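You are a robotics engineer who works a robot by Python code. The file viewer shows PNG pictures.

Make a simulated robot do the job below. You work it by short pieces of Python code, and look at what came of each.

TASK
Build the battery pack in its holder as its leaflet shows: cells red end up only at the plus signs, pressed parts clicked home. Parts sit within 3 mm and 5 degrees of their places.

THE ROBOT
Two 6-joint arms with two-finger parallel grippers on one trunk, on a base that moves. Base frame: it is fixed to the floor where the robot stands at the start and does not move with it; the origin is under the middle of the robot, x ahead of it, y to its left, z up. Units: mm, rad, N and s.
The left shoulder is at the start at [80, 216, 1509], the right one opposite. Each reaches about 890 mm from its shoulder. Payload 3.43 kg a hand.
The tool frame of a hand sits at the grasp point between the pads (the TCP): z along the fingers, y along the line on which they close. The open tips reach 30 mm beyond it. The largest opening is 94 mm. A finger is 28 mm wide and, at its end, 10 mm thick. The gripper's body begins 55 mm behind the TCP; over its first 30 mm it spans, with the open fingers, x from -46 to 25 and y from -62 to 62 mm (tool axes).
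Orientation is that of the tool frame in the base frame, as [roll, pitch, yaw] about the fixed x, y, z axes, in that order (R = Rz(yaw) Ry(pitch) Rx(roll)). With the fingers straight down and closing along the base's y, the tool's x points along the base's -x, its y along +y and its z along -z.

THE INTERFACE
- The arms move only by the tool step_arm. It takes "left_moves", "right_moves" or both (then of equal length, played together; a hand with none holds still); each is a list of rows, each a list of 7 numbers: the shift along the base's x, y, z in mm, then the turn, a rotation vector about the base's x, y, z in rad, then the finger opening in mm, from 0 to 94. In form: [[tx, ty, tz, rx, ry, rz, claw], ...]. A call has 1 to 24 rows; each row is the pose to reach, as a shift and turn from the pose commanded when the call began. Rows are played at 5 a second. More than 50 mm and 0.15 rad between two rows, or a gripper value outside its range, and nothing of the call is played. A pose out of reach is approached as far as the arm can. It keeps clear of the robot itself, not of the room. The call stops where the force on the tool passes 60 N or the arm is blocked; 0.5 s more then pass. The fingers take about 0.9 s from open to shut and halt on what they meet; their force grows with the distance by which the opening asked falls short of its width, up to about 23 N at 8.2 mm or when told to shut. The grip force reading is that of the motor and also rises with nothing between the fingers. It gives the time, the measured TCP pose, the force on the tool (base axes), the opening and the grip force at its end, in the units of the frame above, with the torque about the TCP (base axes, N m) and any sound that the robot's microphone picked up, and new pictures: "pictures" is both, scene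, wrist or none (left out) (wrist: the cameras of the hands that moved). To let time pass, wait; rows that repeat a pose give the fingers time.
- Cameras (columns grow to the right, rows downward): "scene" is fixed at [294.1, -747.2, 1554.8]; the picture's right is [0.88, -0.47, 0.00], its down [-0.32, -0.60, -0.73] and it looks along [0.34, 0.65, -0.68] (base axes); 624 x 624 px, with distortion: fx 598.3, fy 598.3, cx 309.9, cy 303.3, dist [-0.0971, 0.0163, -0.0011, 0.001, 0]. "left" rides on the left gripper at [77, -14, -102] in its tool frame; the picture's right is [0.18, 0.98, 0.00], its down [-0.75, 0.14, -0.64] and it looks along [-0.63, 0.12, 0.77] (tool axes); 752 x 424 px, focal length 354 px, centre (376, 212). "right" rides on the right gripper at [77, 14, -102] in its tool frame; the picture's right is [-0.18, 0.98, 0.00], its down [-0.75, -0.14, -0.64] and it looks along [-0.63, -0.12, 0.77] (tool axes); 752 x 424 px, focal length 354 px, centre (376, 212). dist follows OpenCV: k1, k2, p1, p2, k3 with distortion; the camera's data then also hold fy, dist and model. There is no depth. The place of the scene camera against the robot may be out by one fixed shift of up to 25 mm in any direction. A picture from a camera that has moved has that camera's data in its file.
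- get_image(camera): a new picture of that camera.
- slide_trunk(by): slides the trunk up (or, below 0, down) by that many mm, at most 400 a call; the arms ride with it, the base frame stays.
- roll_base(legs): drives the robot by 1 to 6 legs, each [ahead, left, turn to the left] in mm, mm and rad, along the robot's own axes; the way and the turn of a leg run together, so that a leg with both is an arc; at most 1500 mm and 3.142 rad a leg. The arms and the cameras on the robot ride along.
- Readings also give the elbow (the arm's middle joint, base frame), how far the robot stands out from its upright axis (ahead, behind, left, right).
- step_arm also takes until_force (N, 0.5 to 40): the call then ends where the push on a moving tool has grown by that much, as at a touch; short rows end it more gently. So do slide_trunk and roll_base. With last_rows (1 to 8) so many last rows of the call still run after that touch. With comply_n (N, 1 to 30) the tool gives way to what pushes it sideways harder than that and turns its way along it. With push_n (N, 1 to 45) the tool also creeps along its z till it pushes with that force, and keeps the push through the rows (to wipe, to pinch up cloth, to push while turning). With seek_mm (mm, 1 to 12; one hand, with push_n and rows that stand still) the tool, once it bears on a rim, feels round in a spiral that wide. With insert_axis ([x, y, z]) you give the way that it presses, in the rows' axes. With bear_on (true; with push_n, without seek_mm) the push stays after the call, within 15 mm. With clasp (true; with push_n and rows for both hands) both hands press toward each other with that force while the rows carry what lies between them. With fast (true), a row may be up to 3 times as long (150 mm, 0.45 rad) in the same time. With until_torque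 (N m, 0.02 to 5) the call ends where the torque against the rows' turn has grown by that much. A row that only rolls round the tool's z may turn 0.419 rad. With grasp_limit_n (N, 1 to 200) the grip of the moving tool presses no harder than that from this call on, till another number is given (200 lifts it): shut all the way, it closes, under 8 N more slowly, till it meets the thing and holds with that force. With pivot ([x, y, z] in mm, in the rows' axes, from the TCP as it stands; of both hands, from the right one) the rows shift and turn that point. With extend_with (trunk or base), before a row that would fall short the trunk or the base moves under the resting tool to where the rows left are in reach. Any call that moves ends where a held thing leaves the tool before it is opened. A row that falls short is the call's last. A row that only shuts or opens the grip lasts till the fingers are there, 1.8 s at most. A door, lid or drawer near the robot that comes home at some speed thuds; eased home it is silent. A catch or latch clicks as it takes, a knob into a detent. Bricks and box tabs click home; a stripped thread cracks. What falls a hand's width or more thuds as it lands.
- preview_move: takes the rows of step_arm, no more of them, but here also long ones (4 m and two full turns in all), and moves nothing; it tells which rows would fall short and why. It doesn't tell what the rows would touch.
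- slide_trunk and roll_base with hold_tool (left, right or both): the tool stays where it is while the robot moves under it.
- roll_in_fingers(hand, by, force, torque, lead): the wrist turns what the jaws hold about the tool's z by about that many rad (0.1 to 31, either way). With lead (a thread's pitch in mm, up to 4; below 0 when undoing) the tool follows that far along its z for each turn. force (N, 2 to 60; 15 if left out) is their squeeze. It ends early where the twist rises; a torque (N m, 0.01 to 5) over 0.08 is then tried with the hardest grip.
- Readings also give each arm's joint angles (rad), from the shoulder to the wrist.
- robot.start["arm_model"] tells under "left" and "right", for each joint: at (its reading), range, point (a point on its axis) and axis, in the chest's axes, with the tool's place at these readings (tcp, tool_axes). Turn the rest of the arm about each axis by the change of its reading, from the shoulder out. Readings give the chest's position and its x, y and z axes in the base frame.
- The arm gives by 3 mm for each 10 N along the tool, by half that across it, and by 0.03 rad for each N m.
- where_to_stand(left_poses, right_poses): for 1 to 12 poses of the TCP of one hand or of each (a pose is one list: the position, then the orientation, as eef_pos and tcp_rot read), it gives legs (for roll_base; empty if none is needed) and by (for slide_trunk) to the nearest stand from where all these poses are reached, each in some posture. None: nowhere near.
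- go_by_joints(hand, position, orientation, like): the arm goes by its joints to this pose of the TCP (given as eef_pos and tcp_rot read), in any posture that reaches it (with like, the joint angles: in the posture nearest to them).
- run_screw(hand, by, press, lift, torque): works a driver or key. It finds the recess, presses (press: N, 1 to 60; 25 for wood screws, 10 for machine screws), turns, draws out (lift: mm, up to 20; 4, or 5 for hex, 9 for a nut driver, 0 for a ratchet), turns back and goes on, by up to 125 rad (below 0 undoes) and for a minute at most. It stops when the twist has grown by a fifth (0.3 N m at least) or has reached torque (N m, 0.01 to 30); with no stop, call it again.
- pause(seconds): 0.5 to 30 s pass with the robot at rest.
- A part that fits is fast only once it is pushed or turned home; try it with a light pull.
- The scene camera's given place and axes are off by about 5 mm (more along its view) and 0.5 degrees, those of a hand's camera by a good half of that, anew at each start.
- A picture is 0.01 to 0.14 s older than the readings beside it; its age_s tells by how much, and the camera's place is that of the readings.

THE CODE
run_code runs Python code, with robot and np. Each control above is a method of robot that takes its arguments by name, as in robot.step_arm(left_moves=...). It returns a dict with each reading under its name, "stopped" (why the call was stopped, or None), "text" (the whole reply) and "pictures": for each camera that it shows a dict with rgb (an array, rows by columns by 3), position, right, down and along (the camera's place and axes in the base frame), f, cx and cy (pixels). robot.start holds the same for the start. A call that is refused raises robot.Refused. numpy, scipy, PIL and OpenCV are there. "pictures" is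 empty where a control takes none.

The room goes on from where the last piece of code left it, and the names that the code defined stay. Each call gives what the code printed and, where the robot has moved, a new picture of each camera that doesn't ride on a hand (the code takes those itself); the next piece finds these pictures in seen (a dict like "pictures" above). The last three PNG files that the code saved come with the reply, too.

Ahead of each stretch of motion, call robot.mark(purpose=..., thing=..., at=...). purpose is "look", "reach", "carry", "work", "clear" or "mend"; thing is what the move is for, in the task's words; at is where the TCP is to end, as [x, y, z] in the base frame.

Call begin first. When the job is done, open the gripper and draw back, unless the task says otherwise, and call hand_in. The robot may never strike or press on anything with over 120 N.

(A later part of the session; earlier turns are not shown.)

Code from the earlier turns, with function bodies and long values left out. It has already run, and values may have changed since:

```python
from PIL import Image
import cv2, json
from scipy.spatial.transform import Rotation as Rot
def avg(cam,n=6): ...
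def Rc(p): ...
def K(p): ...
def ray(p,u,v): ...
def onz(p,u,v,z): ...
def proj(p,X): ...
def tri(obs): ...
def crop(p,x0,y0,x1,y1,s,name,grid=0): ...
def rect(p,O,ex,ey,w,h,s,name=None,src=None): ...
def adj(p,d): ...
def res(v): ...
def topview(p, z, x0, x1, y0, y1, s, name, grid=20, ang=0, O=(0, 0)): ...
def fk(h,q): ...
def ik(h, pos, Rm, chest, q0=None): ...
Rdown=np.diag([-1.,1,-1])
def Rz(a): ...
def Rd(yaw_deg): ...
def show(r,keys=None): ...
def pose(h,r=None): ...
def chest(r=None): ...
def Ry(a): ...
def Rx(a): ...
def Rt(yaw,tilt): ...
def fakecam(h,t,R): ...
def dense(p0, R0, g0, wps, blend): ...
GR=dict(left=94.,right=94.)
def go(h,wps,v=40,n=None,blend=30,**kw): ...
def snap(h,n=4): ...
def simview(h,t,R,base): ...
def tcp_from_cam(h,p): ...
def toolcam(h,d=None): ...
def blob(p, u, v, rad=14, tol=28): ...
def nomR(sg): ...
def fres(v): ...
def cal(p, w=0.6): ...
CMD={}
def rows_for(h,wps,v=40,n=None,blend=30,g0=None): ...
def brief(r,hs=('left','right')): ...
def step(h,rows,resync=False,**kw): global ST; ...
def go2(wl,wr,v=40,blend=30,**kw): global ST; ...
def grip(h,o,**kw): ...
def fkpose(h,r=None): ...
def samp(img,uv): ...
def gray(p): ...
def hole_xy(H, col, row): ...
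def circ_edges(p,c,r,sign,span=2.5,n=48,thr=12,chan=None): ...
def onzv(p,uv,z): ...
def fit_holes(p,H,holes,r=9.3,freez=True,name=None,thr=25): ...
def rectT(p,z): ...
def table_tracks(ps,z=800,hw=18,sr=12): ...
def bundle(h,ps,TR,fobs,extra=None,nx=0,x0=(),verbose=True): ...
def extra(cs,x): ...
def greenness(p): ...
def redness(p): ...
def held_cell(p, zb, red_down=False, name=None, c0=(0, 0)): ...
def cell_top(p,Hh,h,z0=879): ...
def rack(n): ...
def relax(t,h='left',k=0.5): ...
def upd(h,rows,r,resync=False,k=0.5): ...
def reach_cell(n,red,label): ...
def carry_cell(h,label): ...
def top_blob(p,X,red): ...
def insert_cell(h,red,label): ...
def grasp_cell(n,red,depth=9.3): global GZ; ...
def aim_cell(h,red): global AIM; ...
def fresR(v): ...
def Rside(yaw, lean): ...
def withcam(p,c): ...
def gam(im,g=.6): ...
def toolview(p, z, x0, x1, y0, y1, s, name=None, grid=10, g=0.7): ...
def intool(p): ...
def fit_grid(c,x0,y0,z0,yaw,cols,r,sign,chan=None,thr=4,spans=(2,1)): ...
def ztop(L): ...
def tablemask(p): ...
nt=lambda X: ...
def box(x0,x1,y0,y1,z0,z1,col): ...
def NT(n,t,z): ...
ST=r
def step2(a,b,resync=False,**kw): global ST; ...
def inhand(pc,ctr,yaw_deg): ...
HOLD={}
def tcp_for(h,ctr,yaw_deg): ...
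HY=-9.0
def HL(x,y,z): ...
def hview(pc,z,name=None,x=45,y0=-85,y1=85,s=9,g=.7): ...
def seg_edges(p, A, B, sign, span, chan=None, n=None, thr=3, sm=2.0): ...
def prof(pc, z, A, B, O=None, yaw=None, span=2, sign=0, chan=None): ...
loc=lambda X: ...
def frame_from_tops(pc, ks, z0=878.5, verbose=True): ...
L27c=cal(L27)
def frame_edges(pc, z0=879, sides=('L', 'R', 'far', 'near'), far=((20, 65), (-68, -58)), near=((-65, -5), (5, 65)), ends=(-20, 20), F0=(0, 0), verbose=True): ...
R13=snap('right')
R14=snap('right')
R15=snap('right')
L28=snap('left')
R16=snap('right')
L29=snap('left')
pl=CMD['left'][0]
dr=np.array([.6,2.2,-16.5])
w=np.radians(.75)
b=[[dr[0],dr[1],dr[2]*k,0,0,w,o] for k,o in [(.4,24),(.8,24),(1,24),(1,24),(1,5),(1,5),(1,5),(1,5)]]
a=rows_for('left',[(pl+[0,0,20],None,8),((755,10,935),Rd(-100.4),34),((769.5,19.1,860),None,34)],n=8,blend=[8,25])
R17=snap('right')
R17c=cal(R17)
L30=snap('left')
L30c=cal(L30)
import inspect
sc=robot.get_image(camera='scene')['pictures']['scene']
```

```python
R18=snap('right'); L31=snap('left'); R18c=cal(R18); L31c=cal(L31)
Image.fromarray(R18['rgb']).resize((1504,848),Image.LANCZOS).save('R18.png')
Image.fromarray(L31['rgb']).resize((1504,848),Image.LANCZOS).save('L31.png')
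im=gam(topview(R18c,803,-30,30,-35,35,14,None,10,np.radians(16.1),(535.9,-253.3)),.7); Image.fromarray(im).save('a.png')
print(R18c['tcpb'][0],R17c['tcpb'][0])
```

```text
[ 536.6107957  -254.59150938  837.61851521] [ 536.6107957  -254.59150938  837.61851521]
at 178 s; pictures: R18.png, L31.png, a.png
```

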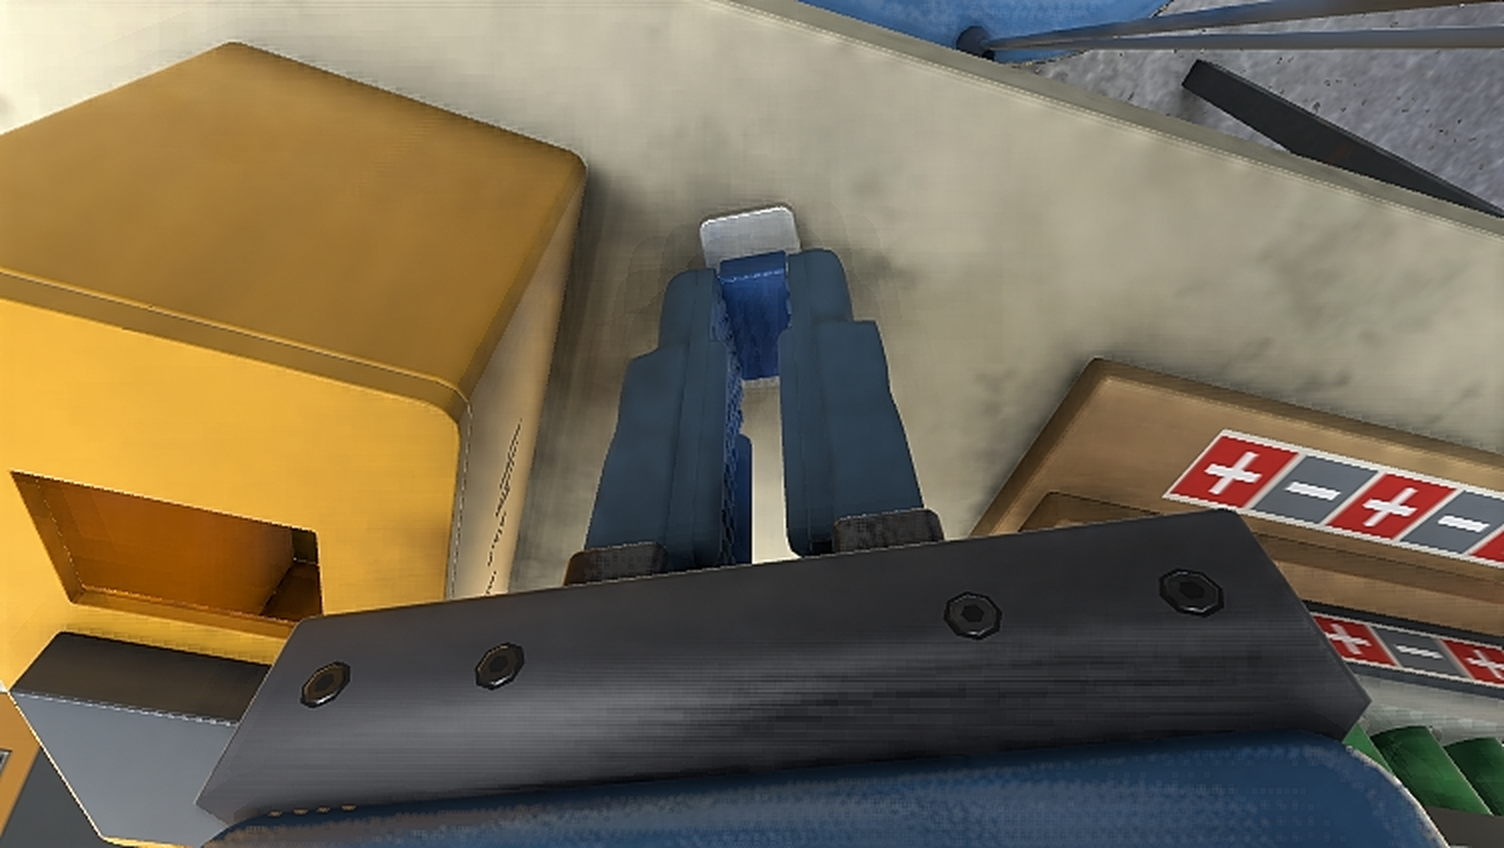

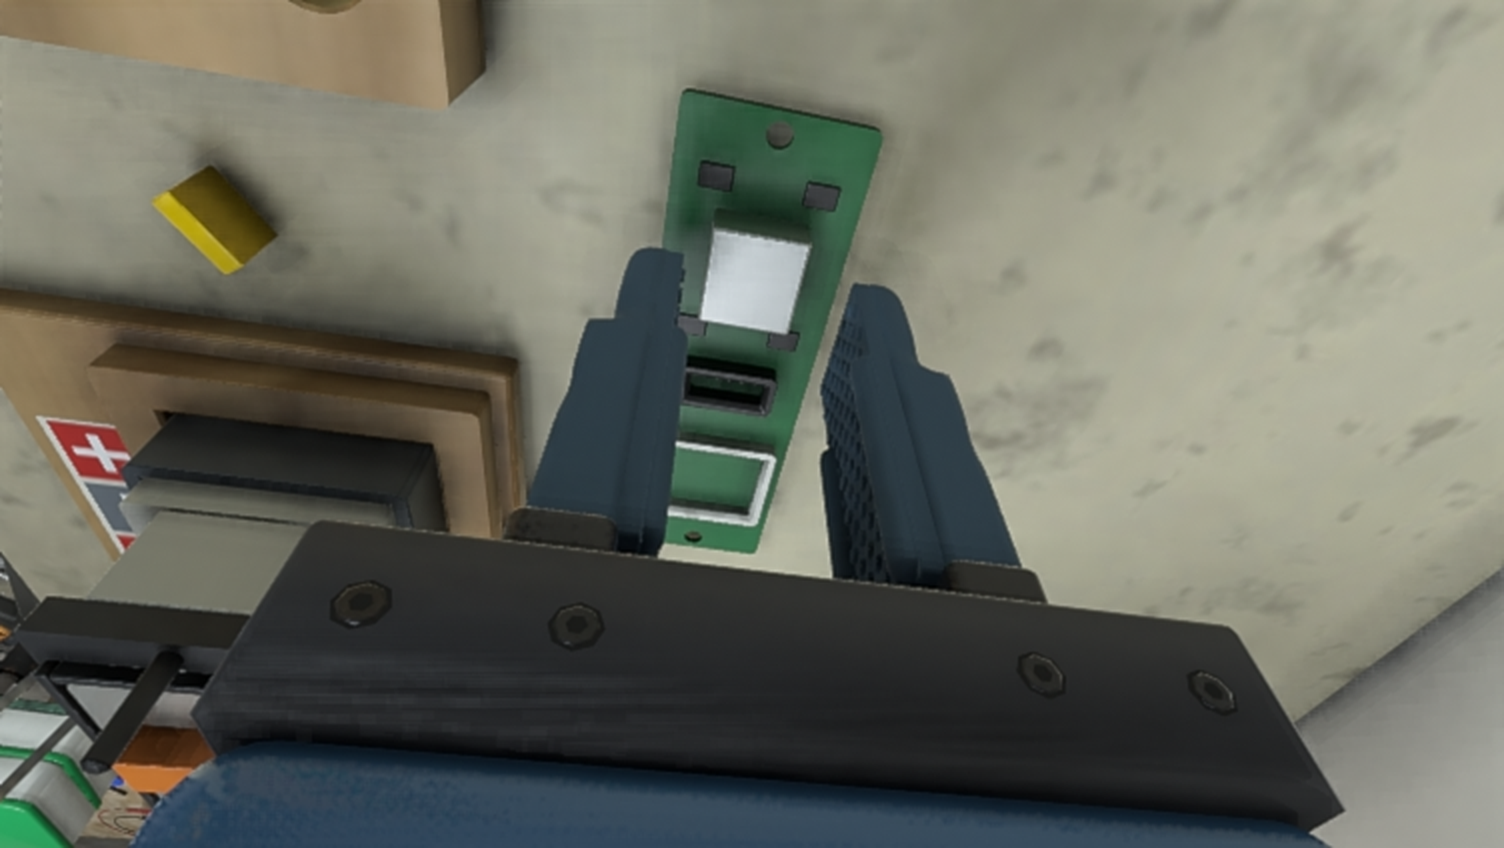

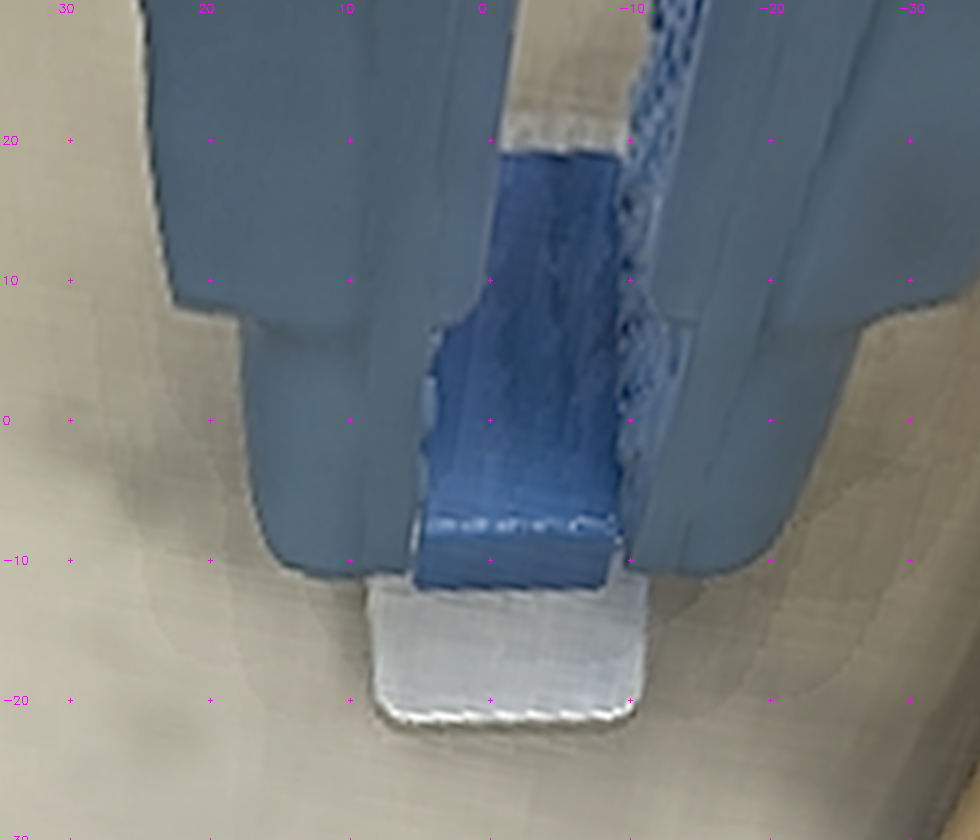

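```python
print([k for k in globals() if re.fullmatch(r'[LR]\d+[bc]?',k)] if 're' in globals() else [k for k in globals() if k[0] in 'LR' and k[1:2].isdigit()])
c=intool(R18)
ims=[]
for xx in (14,10):
    s=14
    im=rect(c,np.array([xx,-35,-10.]),np.array([0,1.,0]),np.array([0,0,1.]),70,50,s).copy(); im=gam(im,.55)
    for z in range(-10,40,5):
        cv2.putText(im,str(z),(2,int((z+10)*s)+4),0,0.4,(255,0,255),1)
        for y in range(-35,35,5): cv2.drawMarker(im,(int((y+35)*s),int((z+10)*s)),(255,0,255),0,5,1)
    for y in range(-35,35,5): cv2.putText(im,str(y),(int((y+35)*s)-10,12),0,0.4,(255,0,255),1)
    ims.append(im)
Image.fromarray(np.vstack(ims)).save('a.png')
```

```text
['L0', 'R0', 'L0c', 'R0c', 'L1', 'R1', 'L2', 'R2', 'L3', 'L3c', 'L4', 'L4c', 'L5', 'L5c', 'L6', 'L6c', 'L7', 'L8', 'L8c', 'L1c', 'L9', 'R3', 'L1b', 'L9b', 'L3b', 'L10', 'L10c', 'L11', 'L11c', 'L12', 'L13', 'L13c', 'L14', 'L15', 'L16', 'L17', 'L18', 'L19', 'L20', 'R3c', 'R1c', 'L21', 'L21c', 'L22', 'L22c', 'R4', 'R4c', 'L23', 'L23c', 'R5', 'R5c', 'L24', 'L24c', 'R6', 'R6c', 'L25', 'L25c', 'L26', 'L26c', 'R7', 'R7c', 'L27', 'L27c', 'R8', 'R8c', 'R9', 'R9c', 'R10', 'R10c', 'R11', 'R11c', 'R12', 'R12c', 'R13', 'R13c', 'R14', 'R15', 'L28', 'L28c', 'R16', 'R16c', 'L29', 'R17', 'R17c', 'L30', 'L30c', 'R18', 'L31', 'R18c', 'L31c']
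at 178 s; pictures: a.png
```

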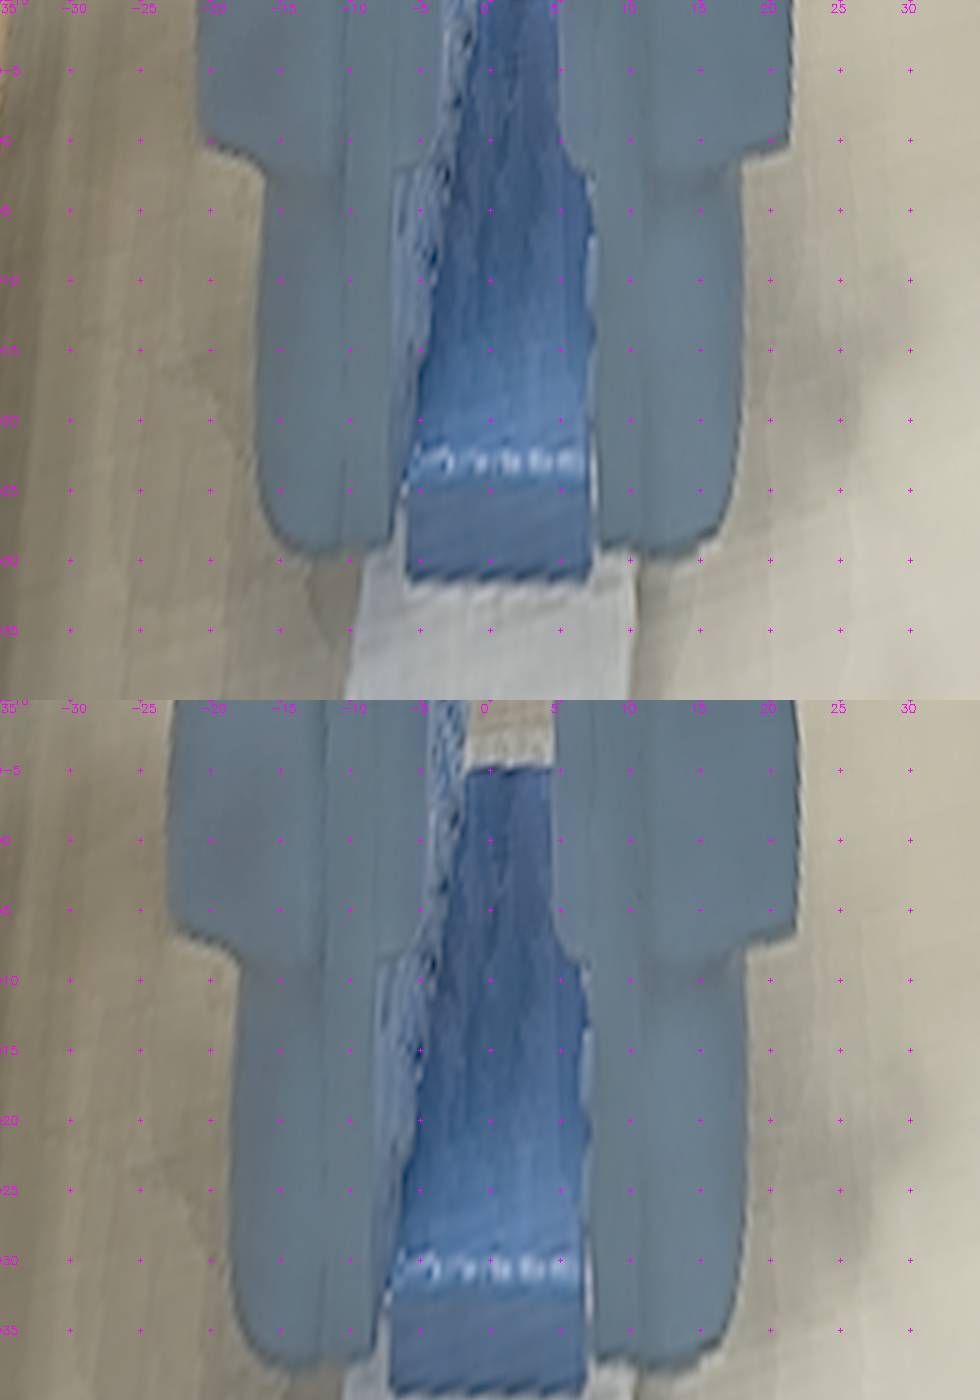

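```python
for nm in ['R13','R14','R15','R16','R12','L27','L28','L29']:
    p=globals()[nm]; print(nm,p['tcp'][0],loc(p['tcp'][0]),np.degrees(Rot.from_matrix(p['tcp'][1]@Rdown.T).as_euler('xyz')).round(1))
a=np.vstack([np.hstack([gam(R14['rgb']),gam(R15['rgb'])]),np.hstack([gam(R16['rgb']),gam(R13['rgb'])]),np.hstack([gam(L28['rgb']),gam(L29['rgb'])])]); Image.fromarray(a).save('a.png')
```

```text
R13 [ 638.8 -106.7  913.7] [ 1.500e-01 -1.182e+01  9.137e+02] [-0.3 -0.1 -9.1]
R14 [642.5 -81.7 930.4] [-1.100e-01  1.345e+01  9.304e+02] [-0.1 -0.3 -9.1]
R15 [642.8 -81.5 917.9] [1.600e-01 1.369e+01 9.179e+02] [-0.1 -0.3 -9.1]
R16 [ 535.6 -256.1  851. ] [ -78.41 -175.53  851.  ] [-0.1  0.  15.3]
R12 [ 638.1 -106.9  926.8] [-5.100e-01 -1.213e+01  9.268e+02] [-0.3 -0.1 -9.1]
L27 [770.4  19.4 881.1] [110.4  133.31 881.1 ] [  -0.2    0.2 -100.5]
L28 [646.6 -57.1 922.5] [1.000e-01 3.839e+01 9.225e+02] [ -0.    0.2 -99. ]
L29 [647.4 -60.3 921.2] [  1.39  35.35 921.2 ] [ -0.    0.1 -99. ]
at 178 s; pictures: a.png
```

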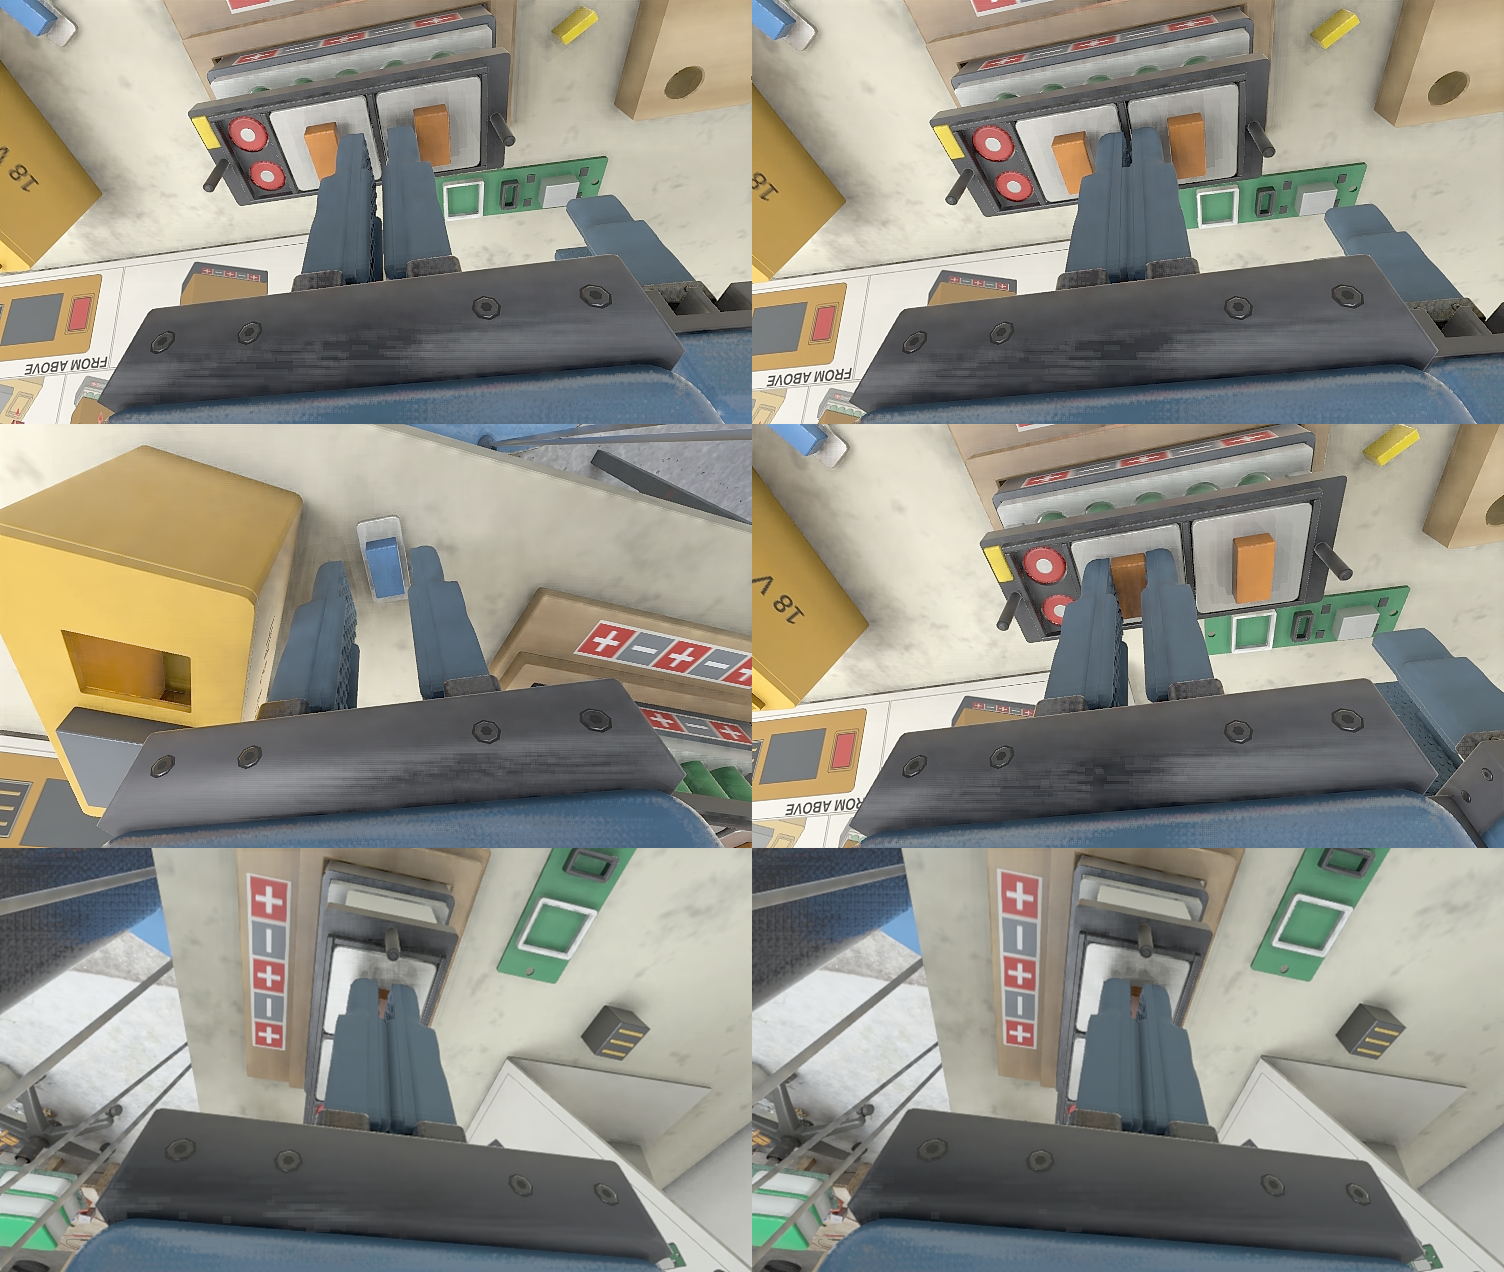

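```python
R14c=cal(R14);R15c=cal(R15)
v=frame_edges(R15c,878.7,far=((-68,-35),),near=((-65,-5),(5,65)))
a=hview(R15c,878.7,None,40,-85,85,8); b=hview(R15c,902,None,40,-85,85,8)
Image.fromarray(np.vstack([a,b])).save('a.png')
```

```text
frame [-8.8000e-01  7.9000e-01  8.7848e+02] yaw -0.15 [39, 36, 32, 59, 59] 213
at 178 s; pictures: a.png
```

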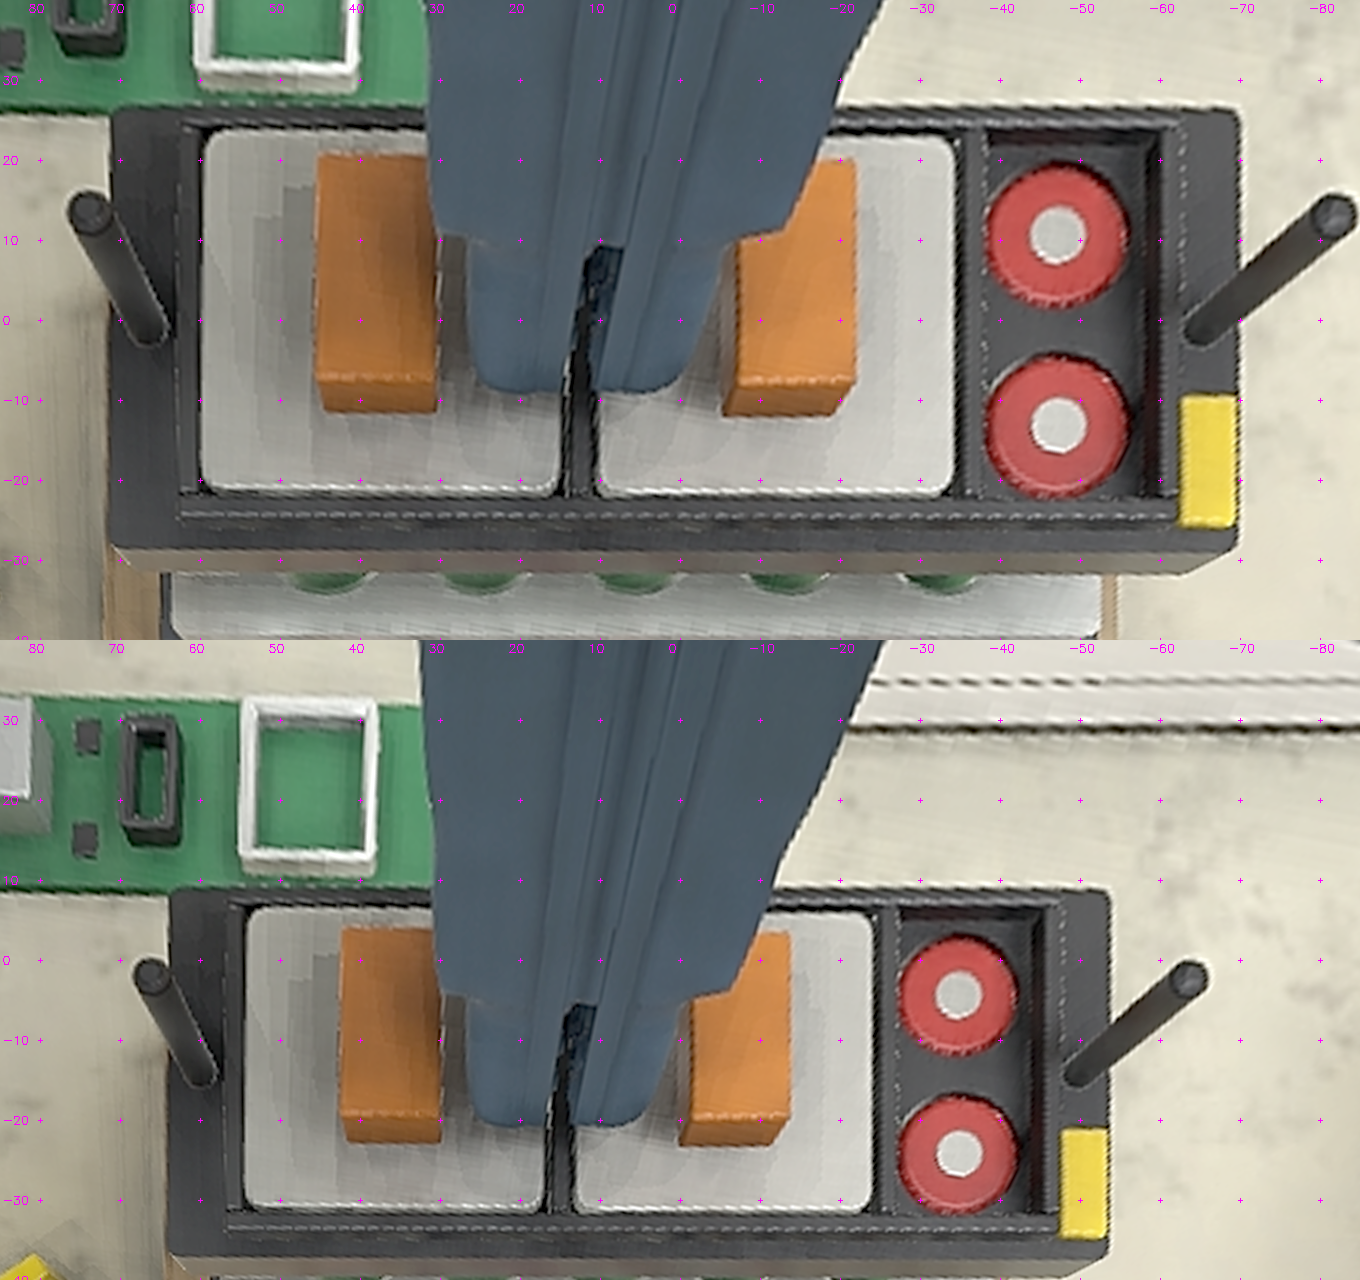

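```python
PB=np.array([535.9,-253.3,800])+Rz(np.radians(16.1))@[.1,-1.3,0]; print(PB)
for u,v,z in [(586/2,165/2,800),(540/2,500/2,800),(470/2,410/2,880),(455/2,590/2,880)]:
    X=onz(R18c,u,v,z); print(X.round(1), (X-PB)@np.array([np.sin(np.radians(13)),np.cos(np.radians(13)),0]))
a=gam(topview(R18c,800,-70,70,-110,40,7,None,10,np.radians(-13),PB[:2]),.7); Image.fromarray(a).save('a.png')
ch=chest()
for yaw in (106.3,):
    print(ik('right',[PB[0],PB[1],835],Rd(yaw),ch)[:2])
    print(ik('right',HL(0,-48,914),Rd(81),ch)[:2],ik('right',HL(0,-70,945),Rd(81),ch)[:2])
```

```text
[ 536.35658696 -254.52128144  800.        ]
[ 510.5 -291.8  800. ] -42.114190353049445
[ 606.7 -309.4  800. ] -37.615532265708964
[ 506.9 -289.1  880. ] -40.28221833257956
[ 538.8 -295.9  880. ] -39.77197239611814
(array([-7.77174660e-01, -4.68201485e-01,  0.00000000e+00,  2.04977014e+00,
        6.15393524e-05, -1.58171372e+00, -1.24504194e+00]), np.float64(2.482444030604595e-13))
(array([-8.86996256e-01, -4.49358829e-02,  0.00000000e+00,  1.94924725e+00,
        9.93836610e-05, -1.90444019e+00, -6.93597414e-01]), np.float64(2.9622964870569286e-13)) (array([-8.42488480e-01, -6.68486880e-02,  0.00000000e+00,  2.07295424e+00,
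        1.04874416e-04, -2.00624115e+00, -7.38087629e-01]), np.float64(2.5618303495933098e-09))
at 178 s; pictures: a.png
```

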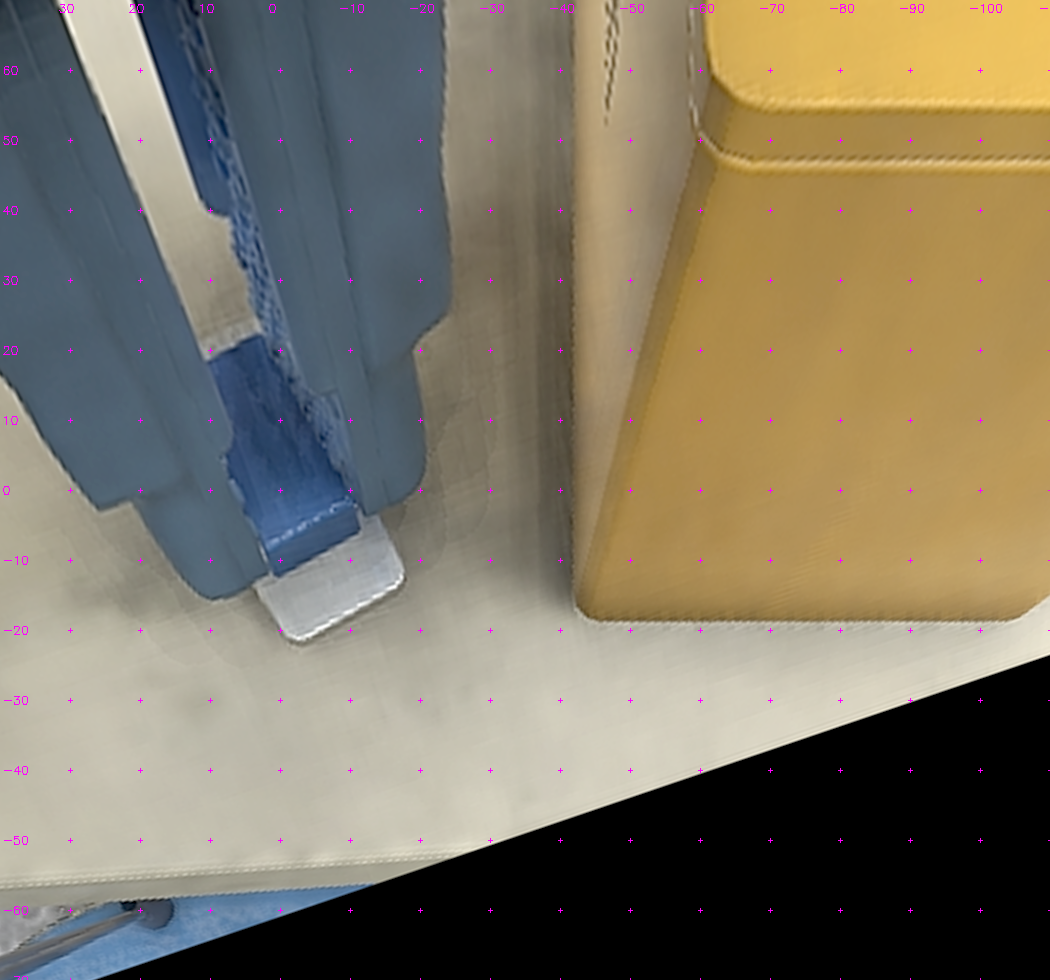

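```python
robot.mark(purpose='mend',thing='blue plate (grip by the ends, clear of the pin)',at=[536.4,-254.5,835.3])
zt=CMD['right'][1][:,2]
rows=[[0,0,0,0,0,0,36]]
for a in (0.25,0.6,0.95,1.3,1.574): rows.append([0,0,0,*(-zt*a),36])
rows.append([0,0,-2.0,*(-zt*1.574),35])
r=step('right',rows)
R19=snap('right'); R19c=cal(R19); print(R19c['tcpb'][0])
a=gam(topview(R19c,803,-35,35,-35,35,12,None,10,np.radians(16.4),PB[:2]),.7); Image.fromarray(a).save('a.png')
Image.fromarray(gam(R19['rgb'])).resize((1504,848),Image.LANCZOS).save('b.png')
```

```text
right t 180.8 pos [535.5, -254.1, 835.9] rot [3.138, -0.001, -1.283] F [-0.3, -0.8, 0.5] T [-0.01, 0.0, 0.0] open 35.0 grip 0.0
   meas-cmd [-1.1 -0.2  1.2] [0.0001 0.0048 0.0027]
[ 535.62460044 -253.65916118  835.37314627]
at 181 s; pictures: scene, a.png, b.png
```

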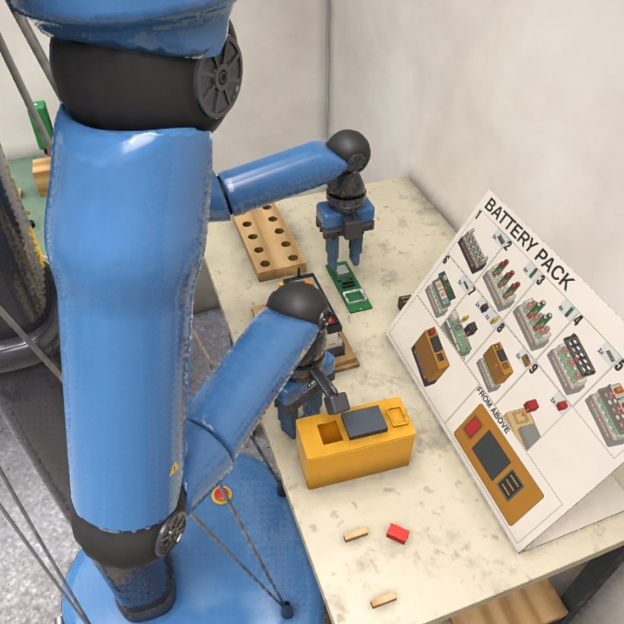

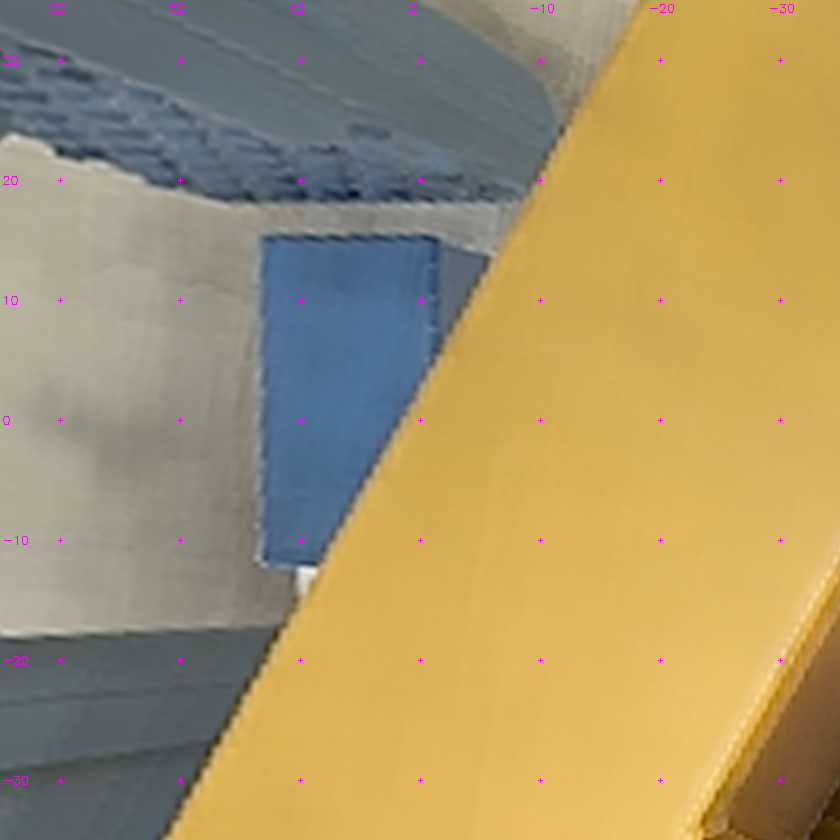

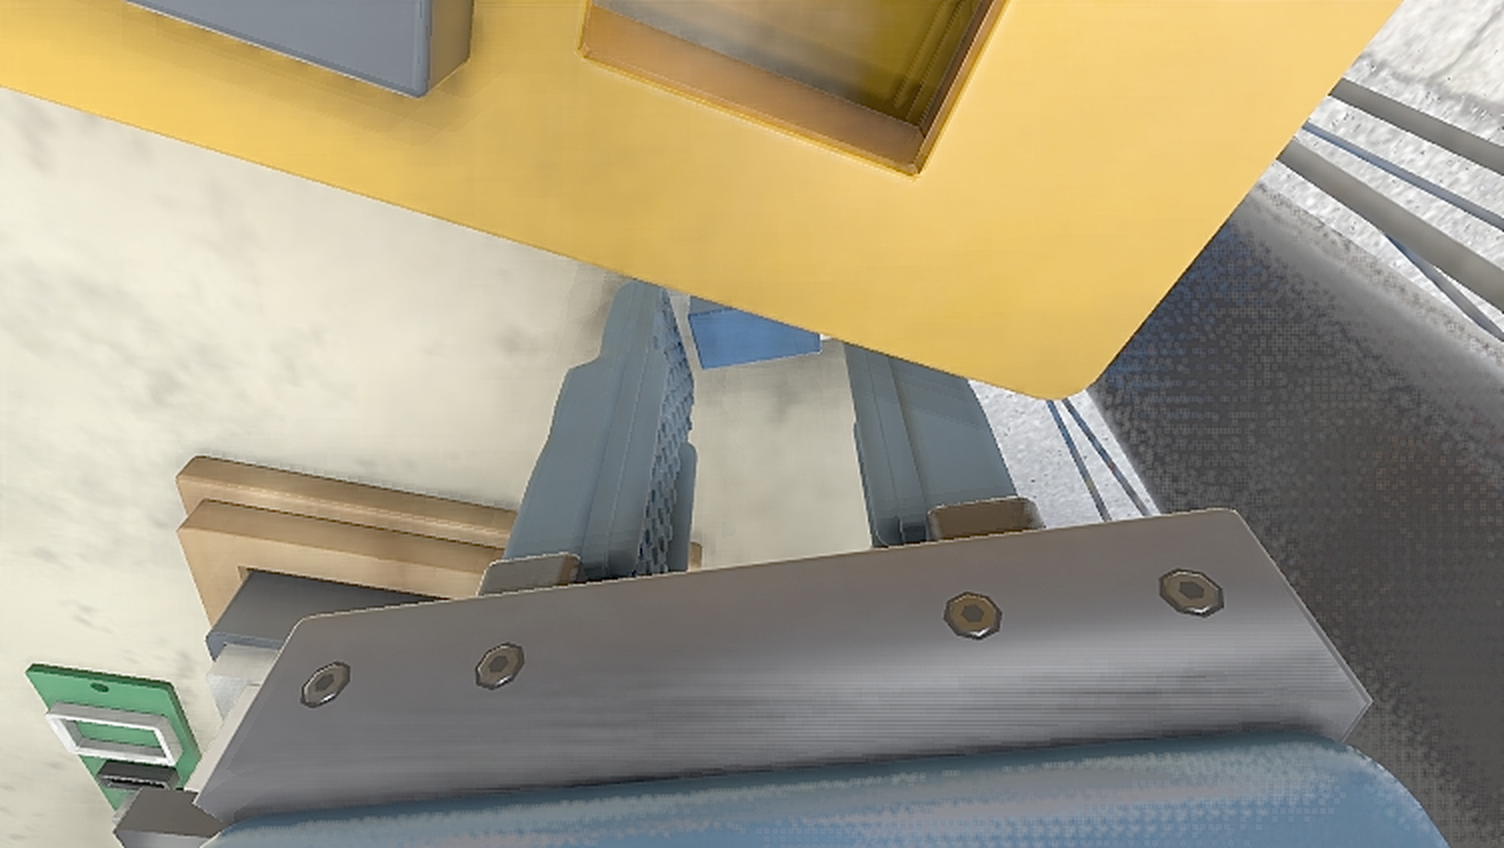

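```python
robot.mark(purpose='reach',thing='blue plate',at=[536.0,-254.0,835.3])
r=grip('right',17)
R20=snap('right'); R20c=cal(R20); print(R20c['tcpb'][0])
a=gam(topview(R20c,812,-20,20,-20,20,14,None,5,np.radians(16.4),PB[:2]),.7)
BO=np.array([763,-15.5,0])+Rz(np.radians(-10.4))@[.4,.2,0]
b=gam(topview(L31c,802,-30,30,-80,80,9,None,10,np.radians(-10.6),BO[:2]),.7)
c=gam(topview(L27c,802,-30,30,-80,80,9,None,10,np.radians(-10.6),BO[:2]),.7)
Image.fromarray(a).save('a.png'); Image.fromarray(np.vstack([b,c])).save('b.png')
```

```text
right t 181.4 pos [535.5, -254.1, 835.8] rot [3.139, -0.002, -1.289] F [0.1, 0.5, 1.6] T [0.0, -0.01, 0.0] open 24.9 grip 18.7
  stopped: None {'left_mean force': [0.25, 0.15, -0.05], 'right_mean force': [-0.42, 0.0, 0.46]}
   meas-cmd [-0.6 -0.1  0.5] [-0.0006  0.0012 -0.0046]
[ 535.22255839 -254.23116462  835.51441212]
at 181 s; pictures: scene, a.png, b.png
```

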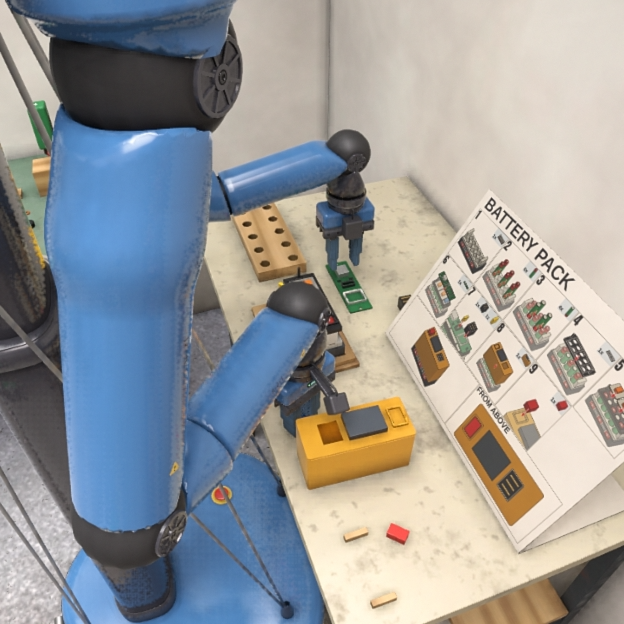

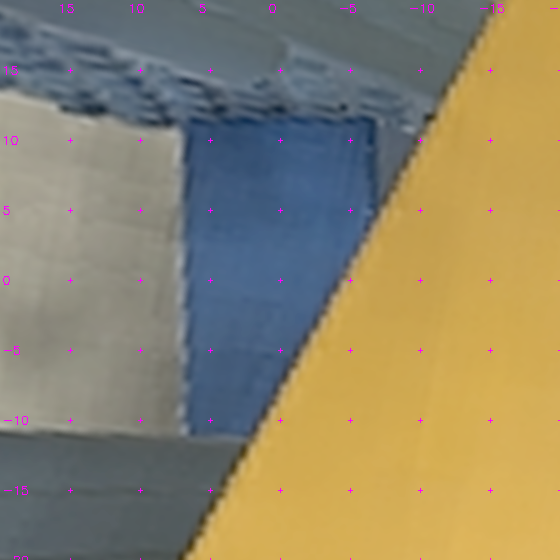

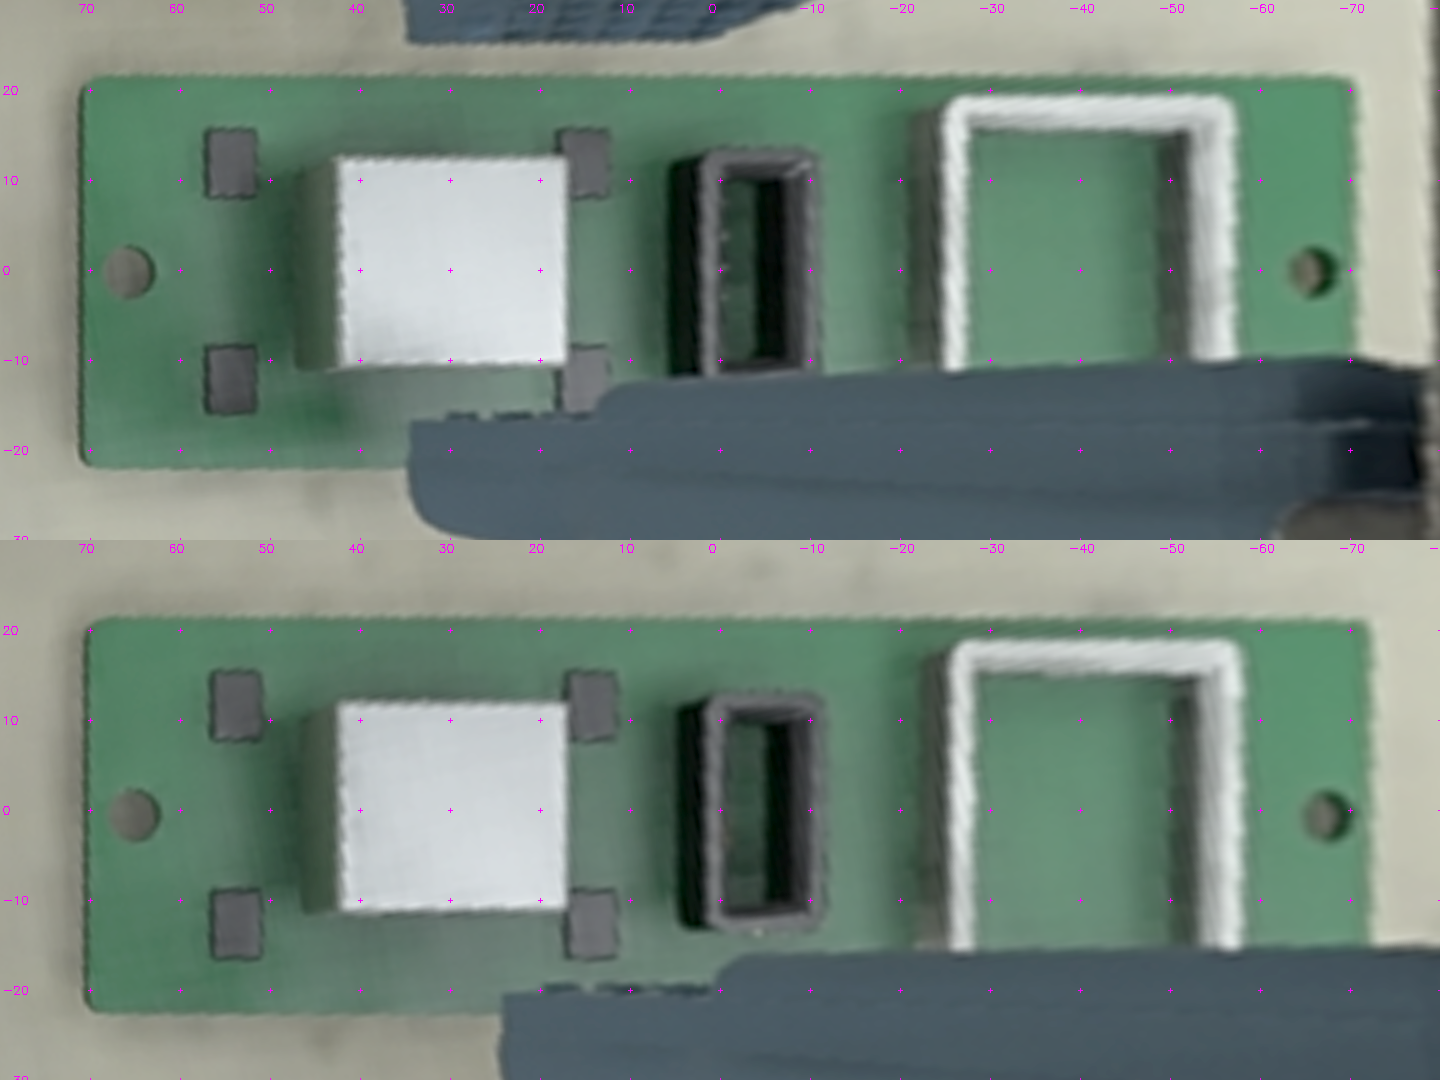

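```python
HOLD['right']=inhand(R20c,PB+Rz(np.radians(16.4))@[-0.9,0,0],16.3); print(HOLD['right'])
Pt,Rt_=tcp_for('right',HL(-0.5,-47.6,886.5),HY); print(Pt,loc(Pt))
CH=BO+Rz(np.radians(-10.6))@[-.1,35,0]+[0,0,835.0]
p0=CMD['right'][0]
wr=[(p0+[0,3,100],CMD['right'][1],17),(HL(-35,-110,947)*1,Rd(92),17),(HL(-0.5,-47.6,947),Rt_,17),(Pt,Rt_,17)]
wl=[(CH,Rd(-100.6),32)]
n=len(rows_for('right',wr,36,None,[30,30,12])); a=rows_for('left',wl,36,n); b=rows_for('right',wr,36,n,[30,30,12])
print(n); pv=robot.preview_move(left_moves=a.tolist(),right_moves=b.tolist()); print(pv['text'][:400])
```

```text
(array([ 0.56432527, -0.21262053, 35.5144932 ]), array([[-1.82001593e-03, -9.99997891e-01,  9.51422398e-04],
       [-9.99994009e-01,  1.82280863e-03,  2.94271245e-03],
       [-2.94444050e-03, -9.46060914e-04, -9.99995218e-01]]))
[ 632.54776744 -141.32806155  922.01441212] [-6.1000e-01 -4.7000e+01  9.2201e+02]
9
every row is in reach
at 181 s; pictures: scene
```

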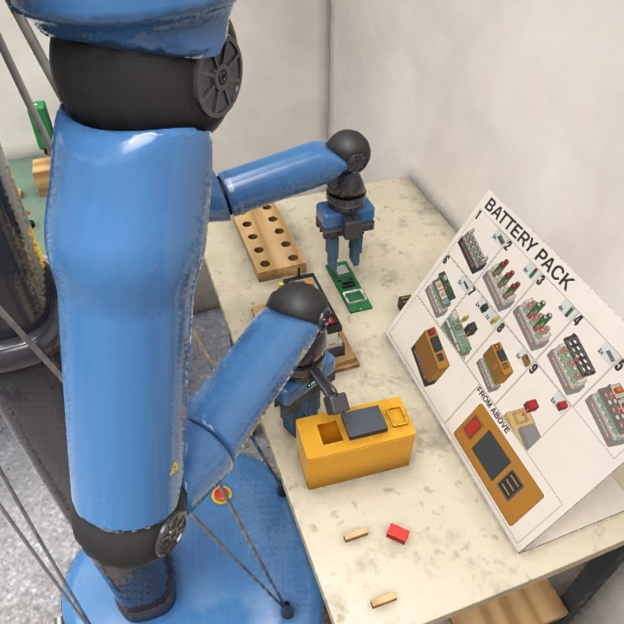

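```python
wr=[(p0+[0,3,100],CMD['right'][1],17),(HL(-35,-110,947)*1,Rd(92),17),(Pt+[0,0,24],Rt_,17)]
b=rows_for('right',wr,36,9,30)
for dz in (-8,-18,-24): 
    x=b[8].copy(); x[2]+=dz; b=np.vstack([b,x])
for x in b: print(loc(p0+x[:3]))
a=rows_for('left',wl,36,len(b))
robot.mark(purpose='carry',thing='blue plate',at=Pt.round(1).tolist())
r=step2(a,b)
R21=snap('right'); R21c=cal(R21); L32=snap('left'); L32c=cal(L32); print(loc(R21c['tcpb'][0]))
Image.fromarray(gam(R21['rgb'])).resize((1504,848),Image.LANCZOS).save('b.png')
hview(R21c,882.7,'a.png',40,-85,10,12);
```

```text
[ -78.62 -173.03  850.21]
[ -78.75 -172.21  877.93]
[ -78.76 -171.06  910.53]
[ -68.98 -156.77  936.33]
[ -50.31 -131.01  942.99]
[ -32.38 -103.96  946.14]
[-16.24 -75.63 946.46]
[ -5.3  -55.59 946.15]
[-6.1000e-01 -4.7000e+01  9.4601e+02]
[-6.1000e-01 -4.7000e+01  9.3801e+02]
[-6.1000e-01 -4.7000e+01  9.2801e+02]
[-6.1000e-01 -4.7000e+01  9.2201e+02]
left t 184.1 pos [766.7, 18.8, 835.9] rot [-3.139, 0.0, 1.385] F [0.1, 0.0, 0.5] T [0.01, 0.01, 0.01] open 33.4 grip 0.1
right t 184.1 pos [634.1, -141.3, 920.7] rot [3.138, -0.003, -1.728] F [-0.4, 0.4, -0.9] T [-0.01, 0.0, 0.0] open 24.9 grip 19.0
   meas-cmd [-3.1 -0.2  0.9] [ 0.0005  0.0025 -0.0008]
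   meas-cmd [ 1.6  0.  -1.3] [-0.0019  0.001   0.0017]
[ 6.3000e-01 -4.6540e+01  9.2064e+02]
at 184 s; pictures: scene, b.png, a.png
```

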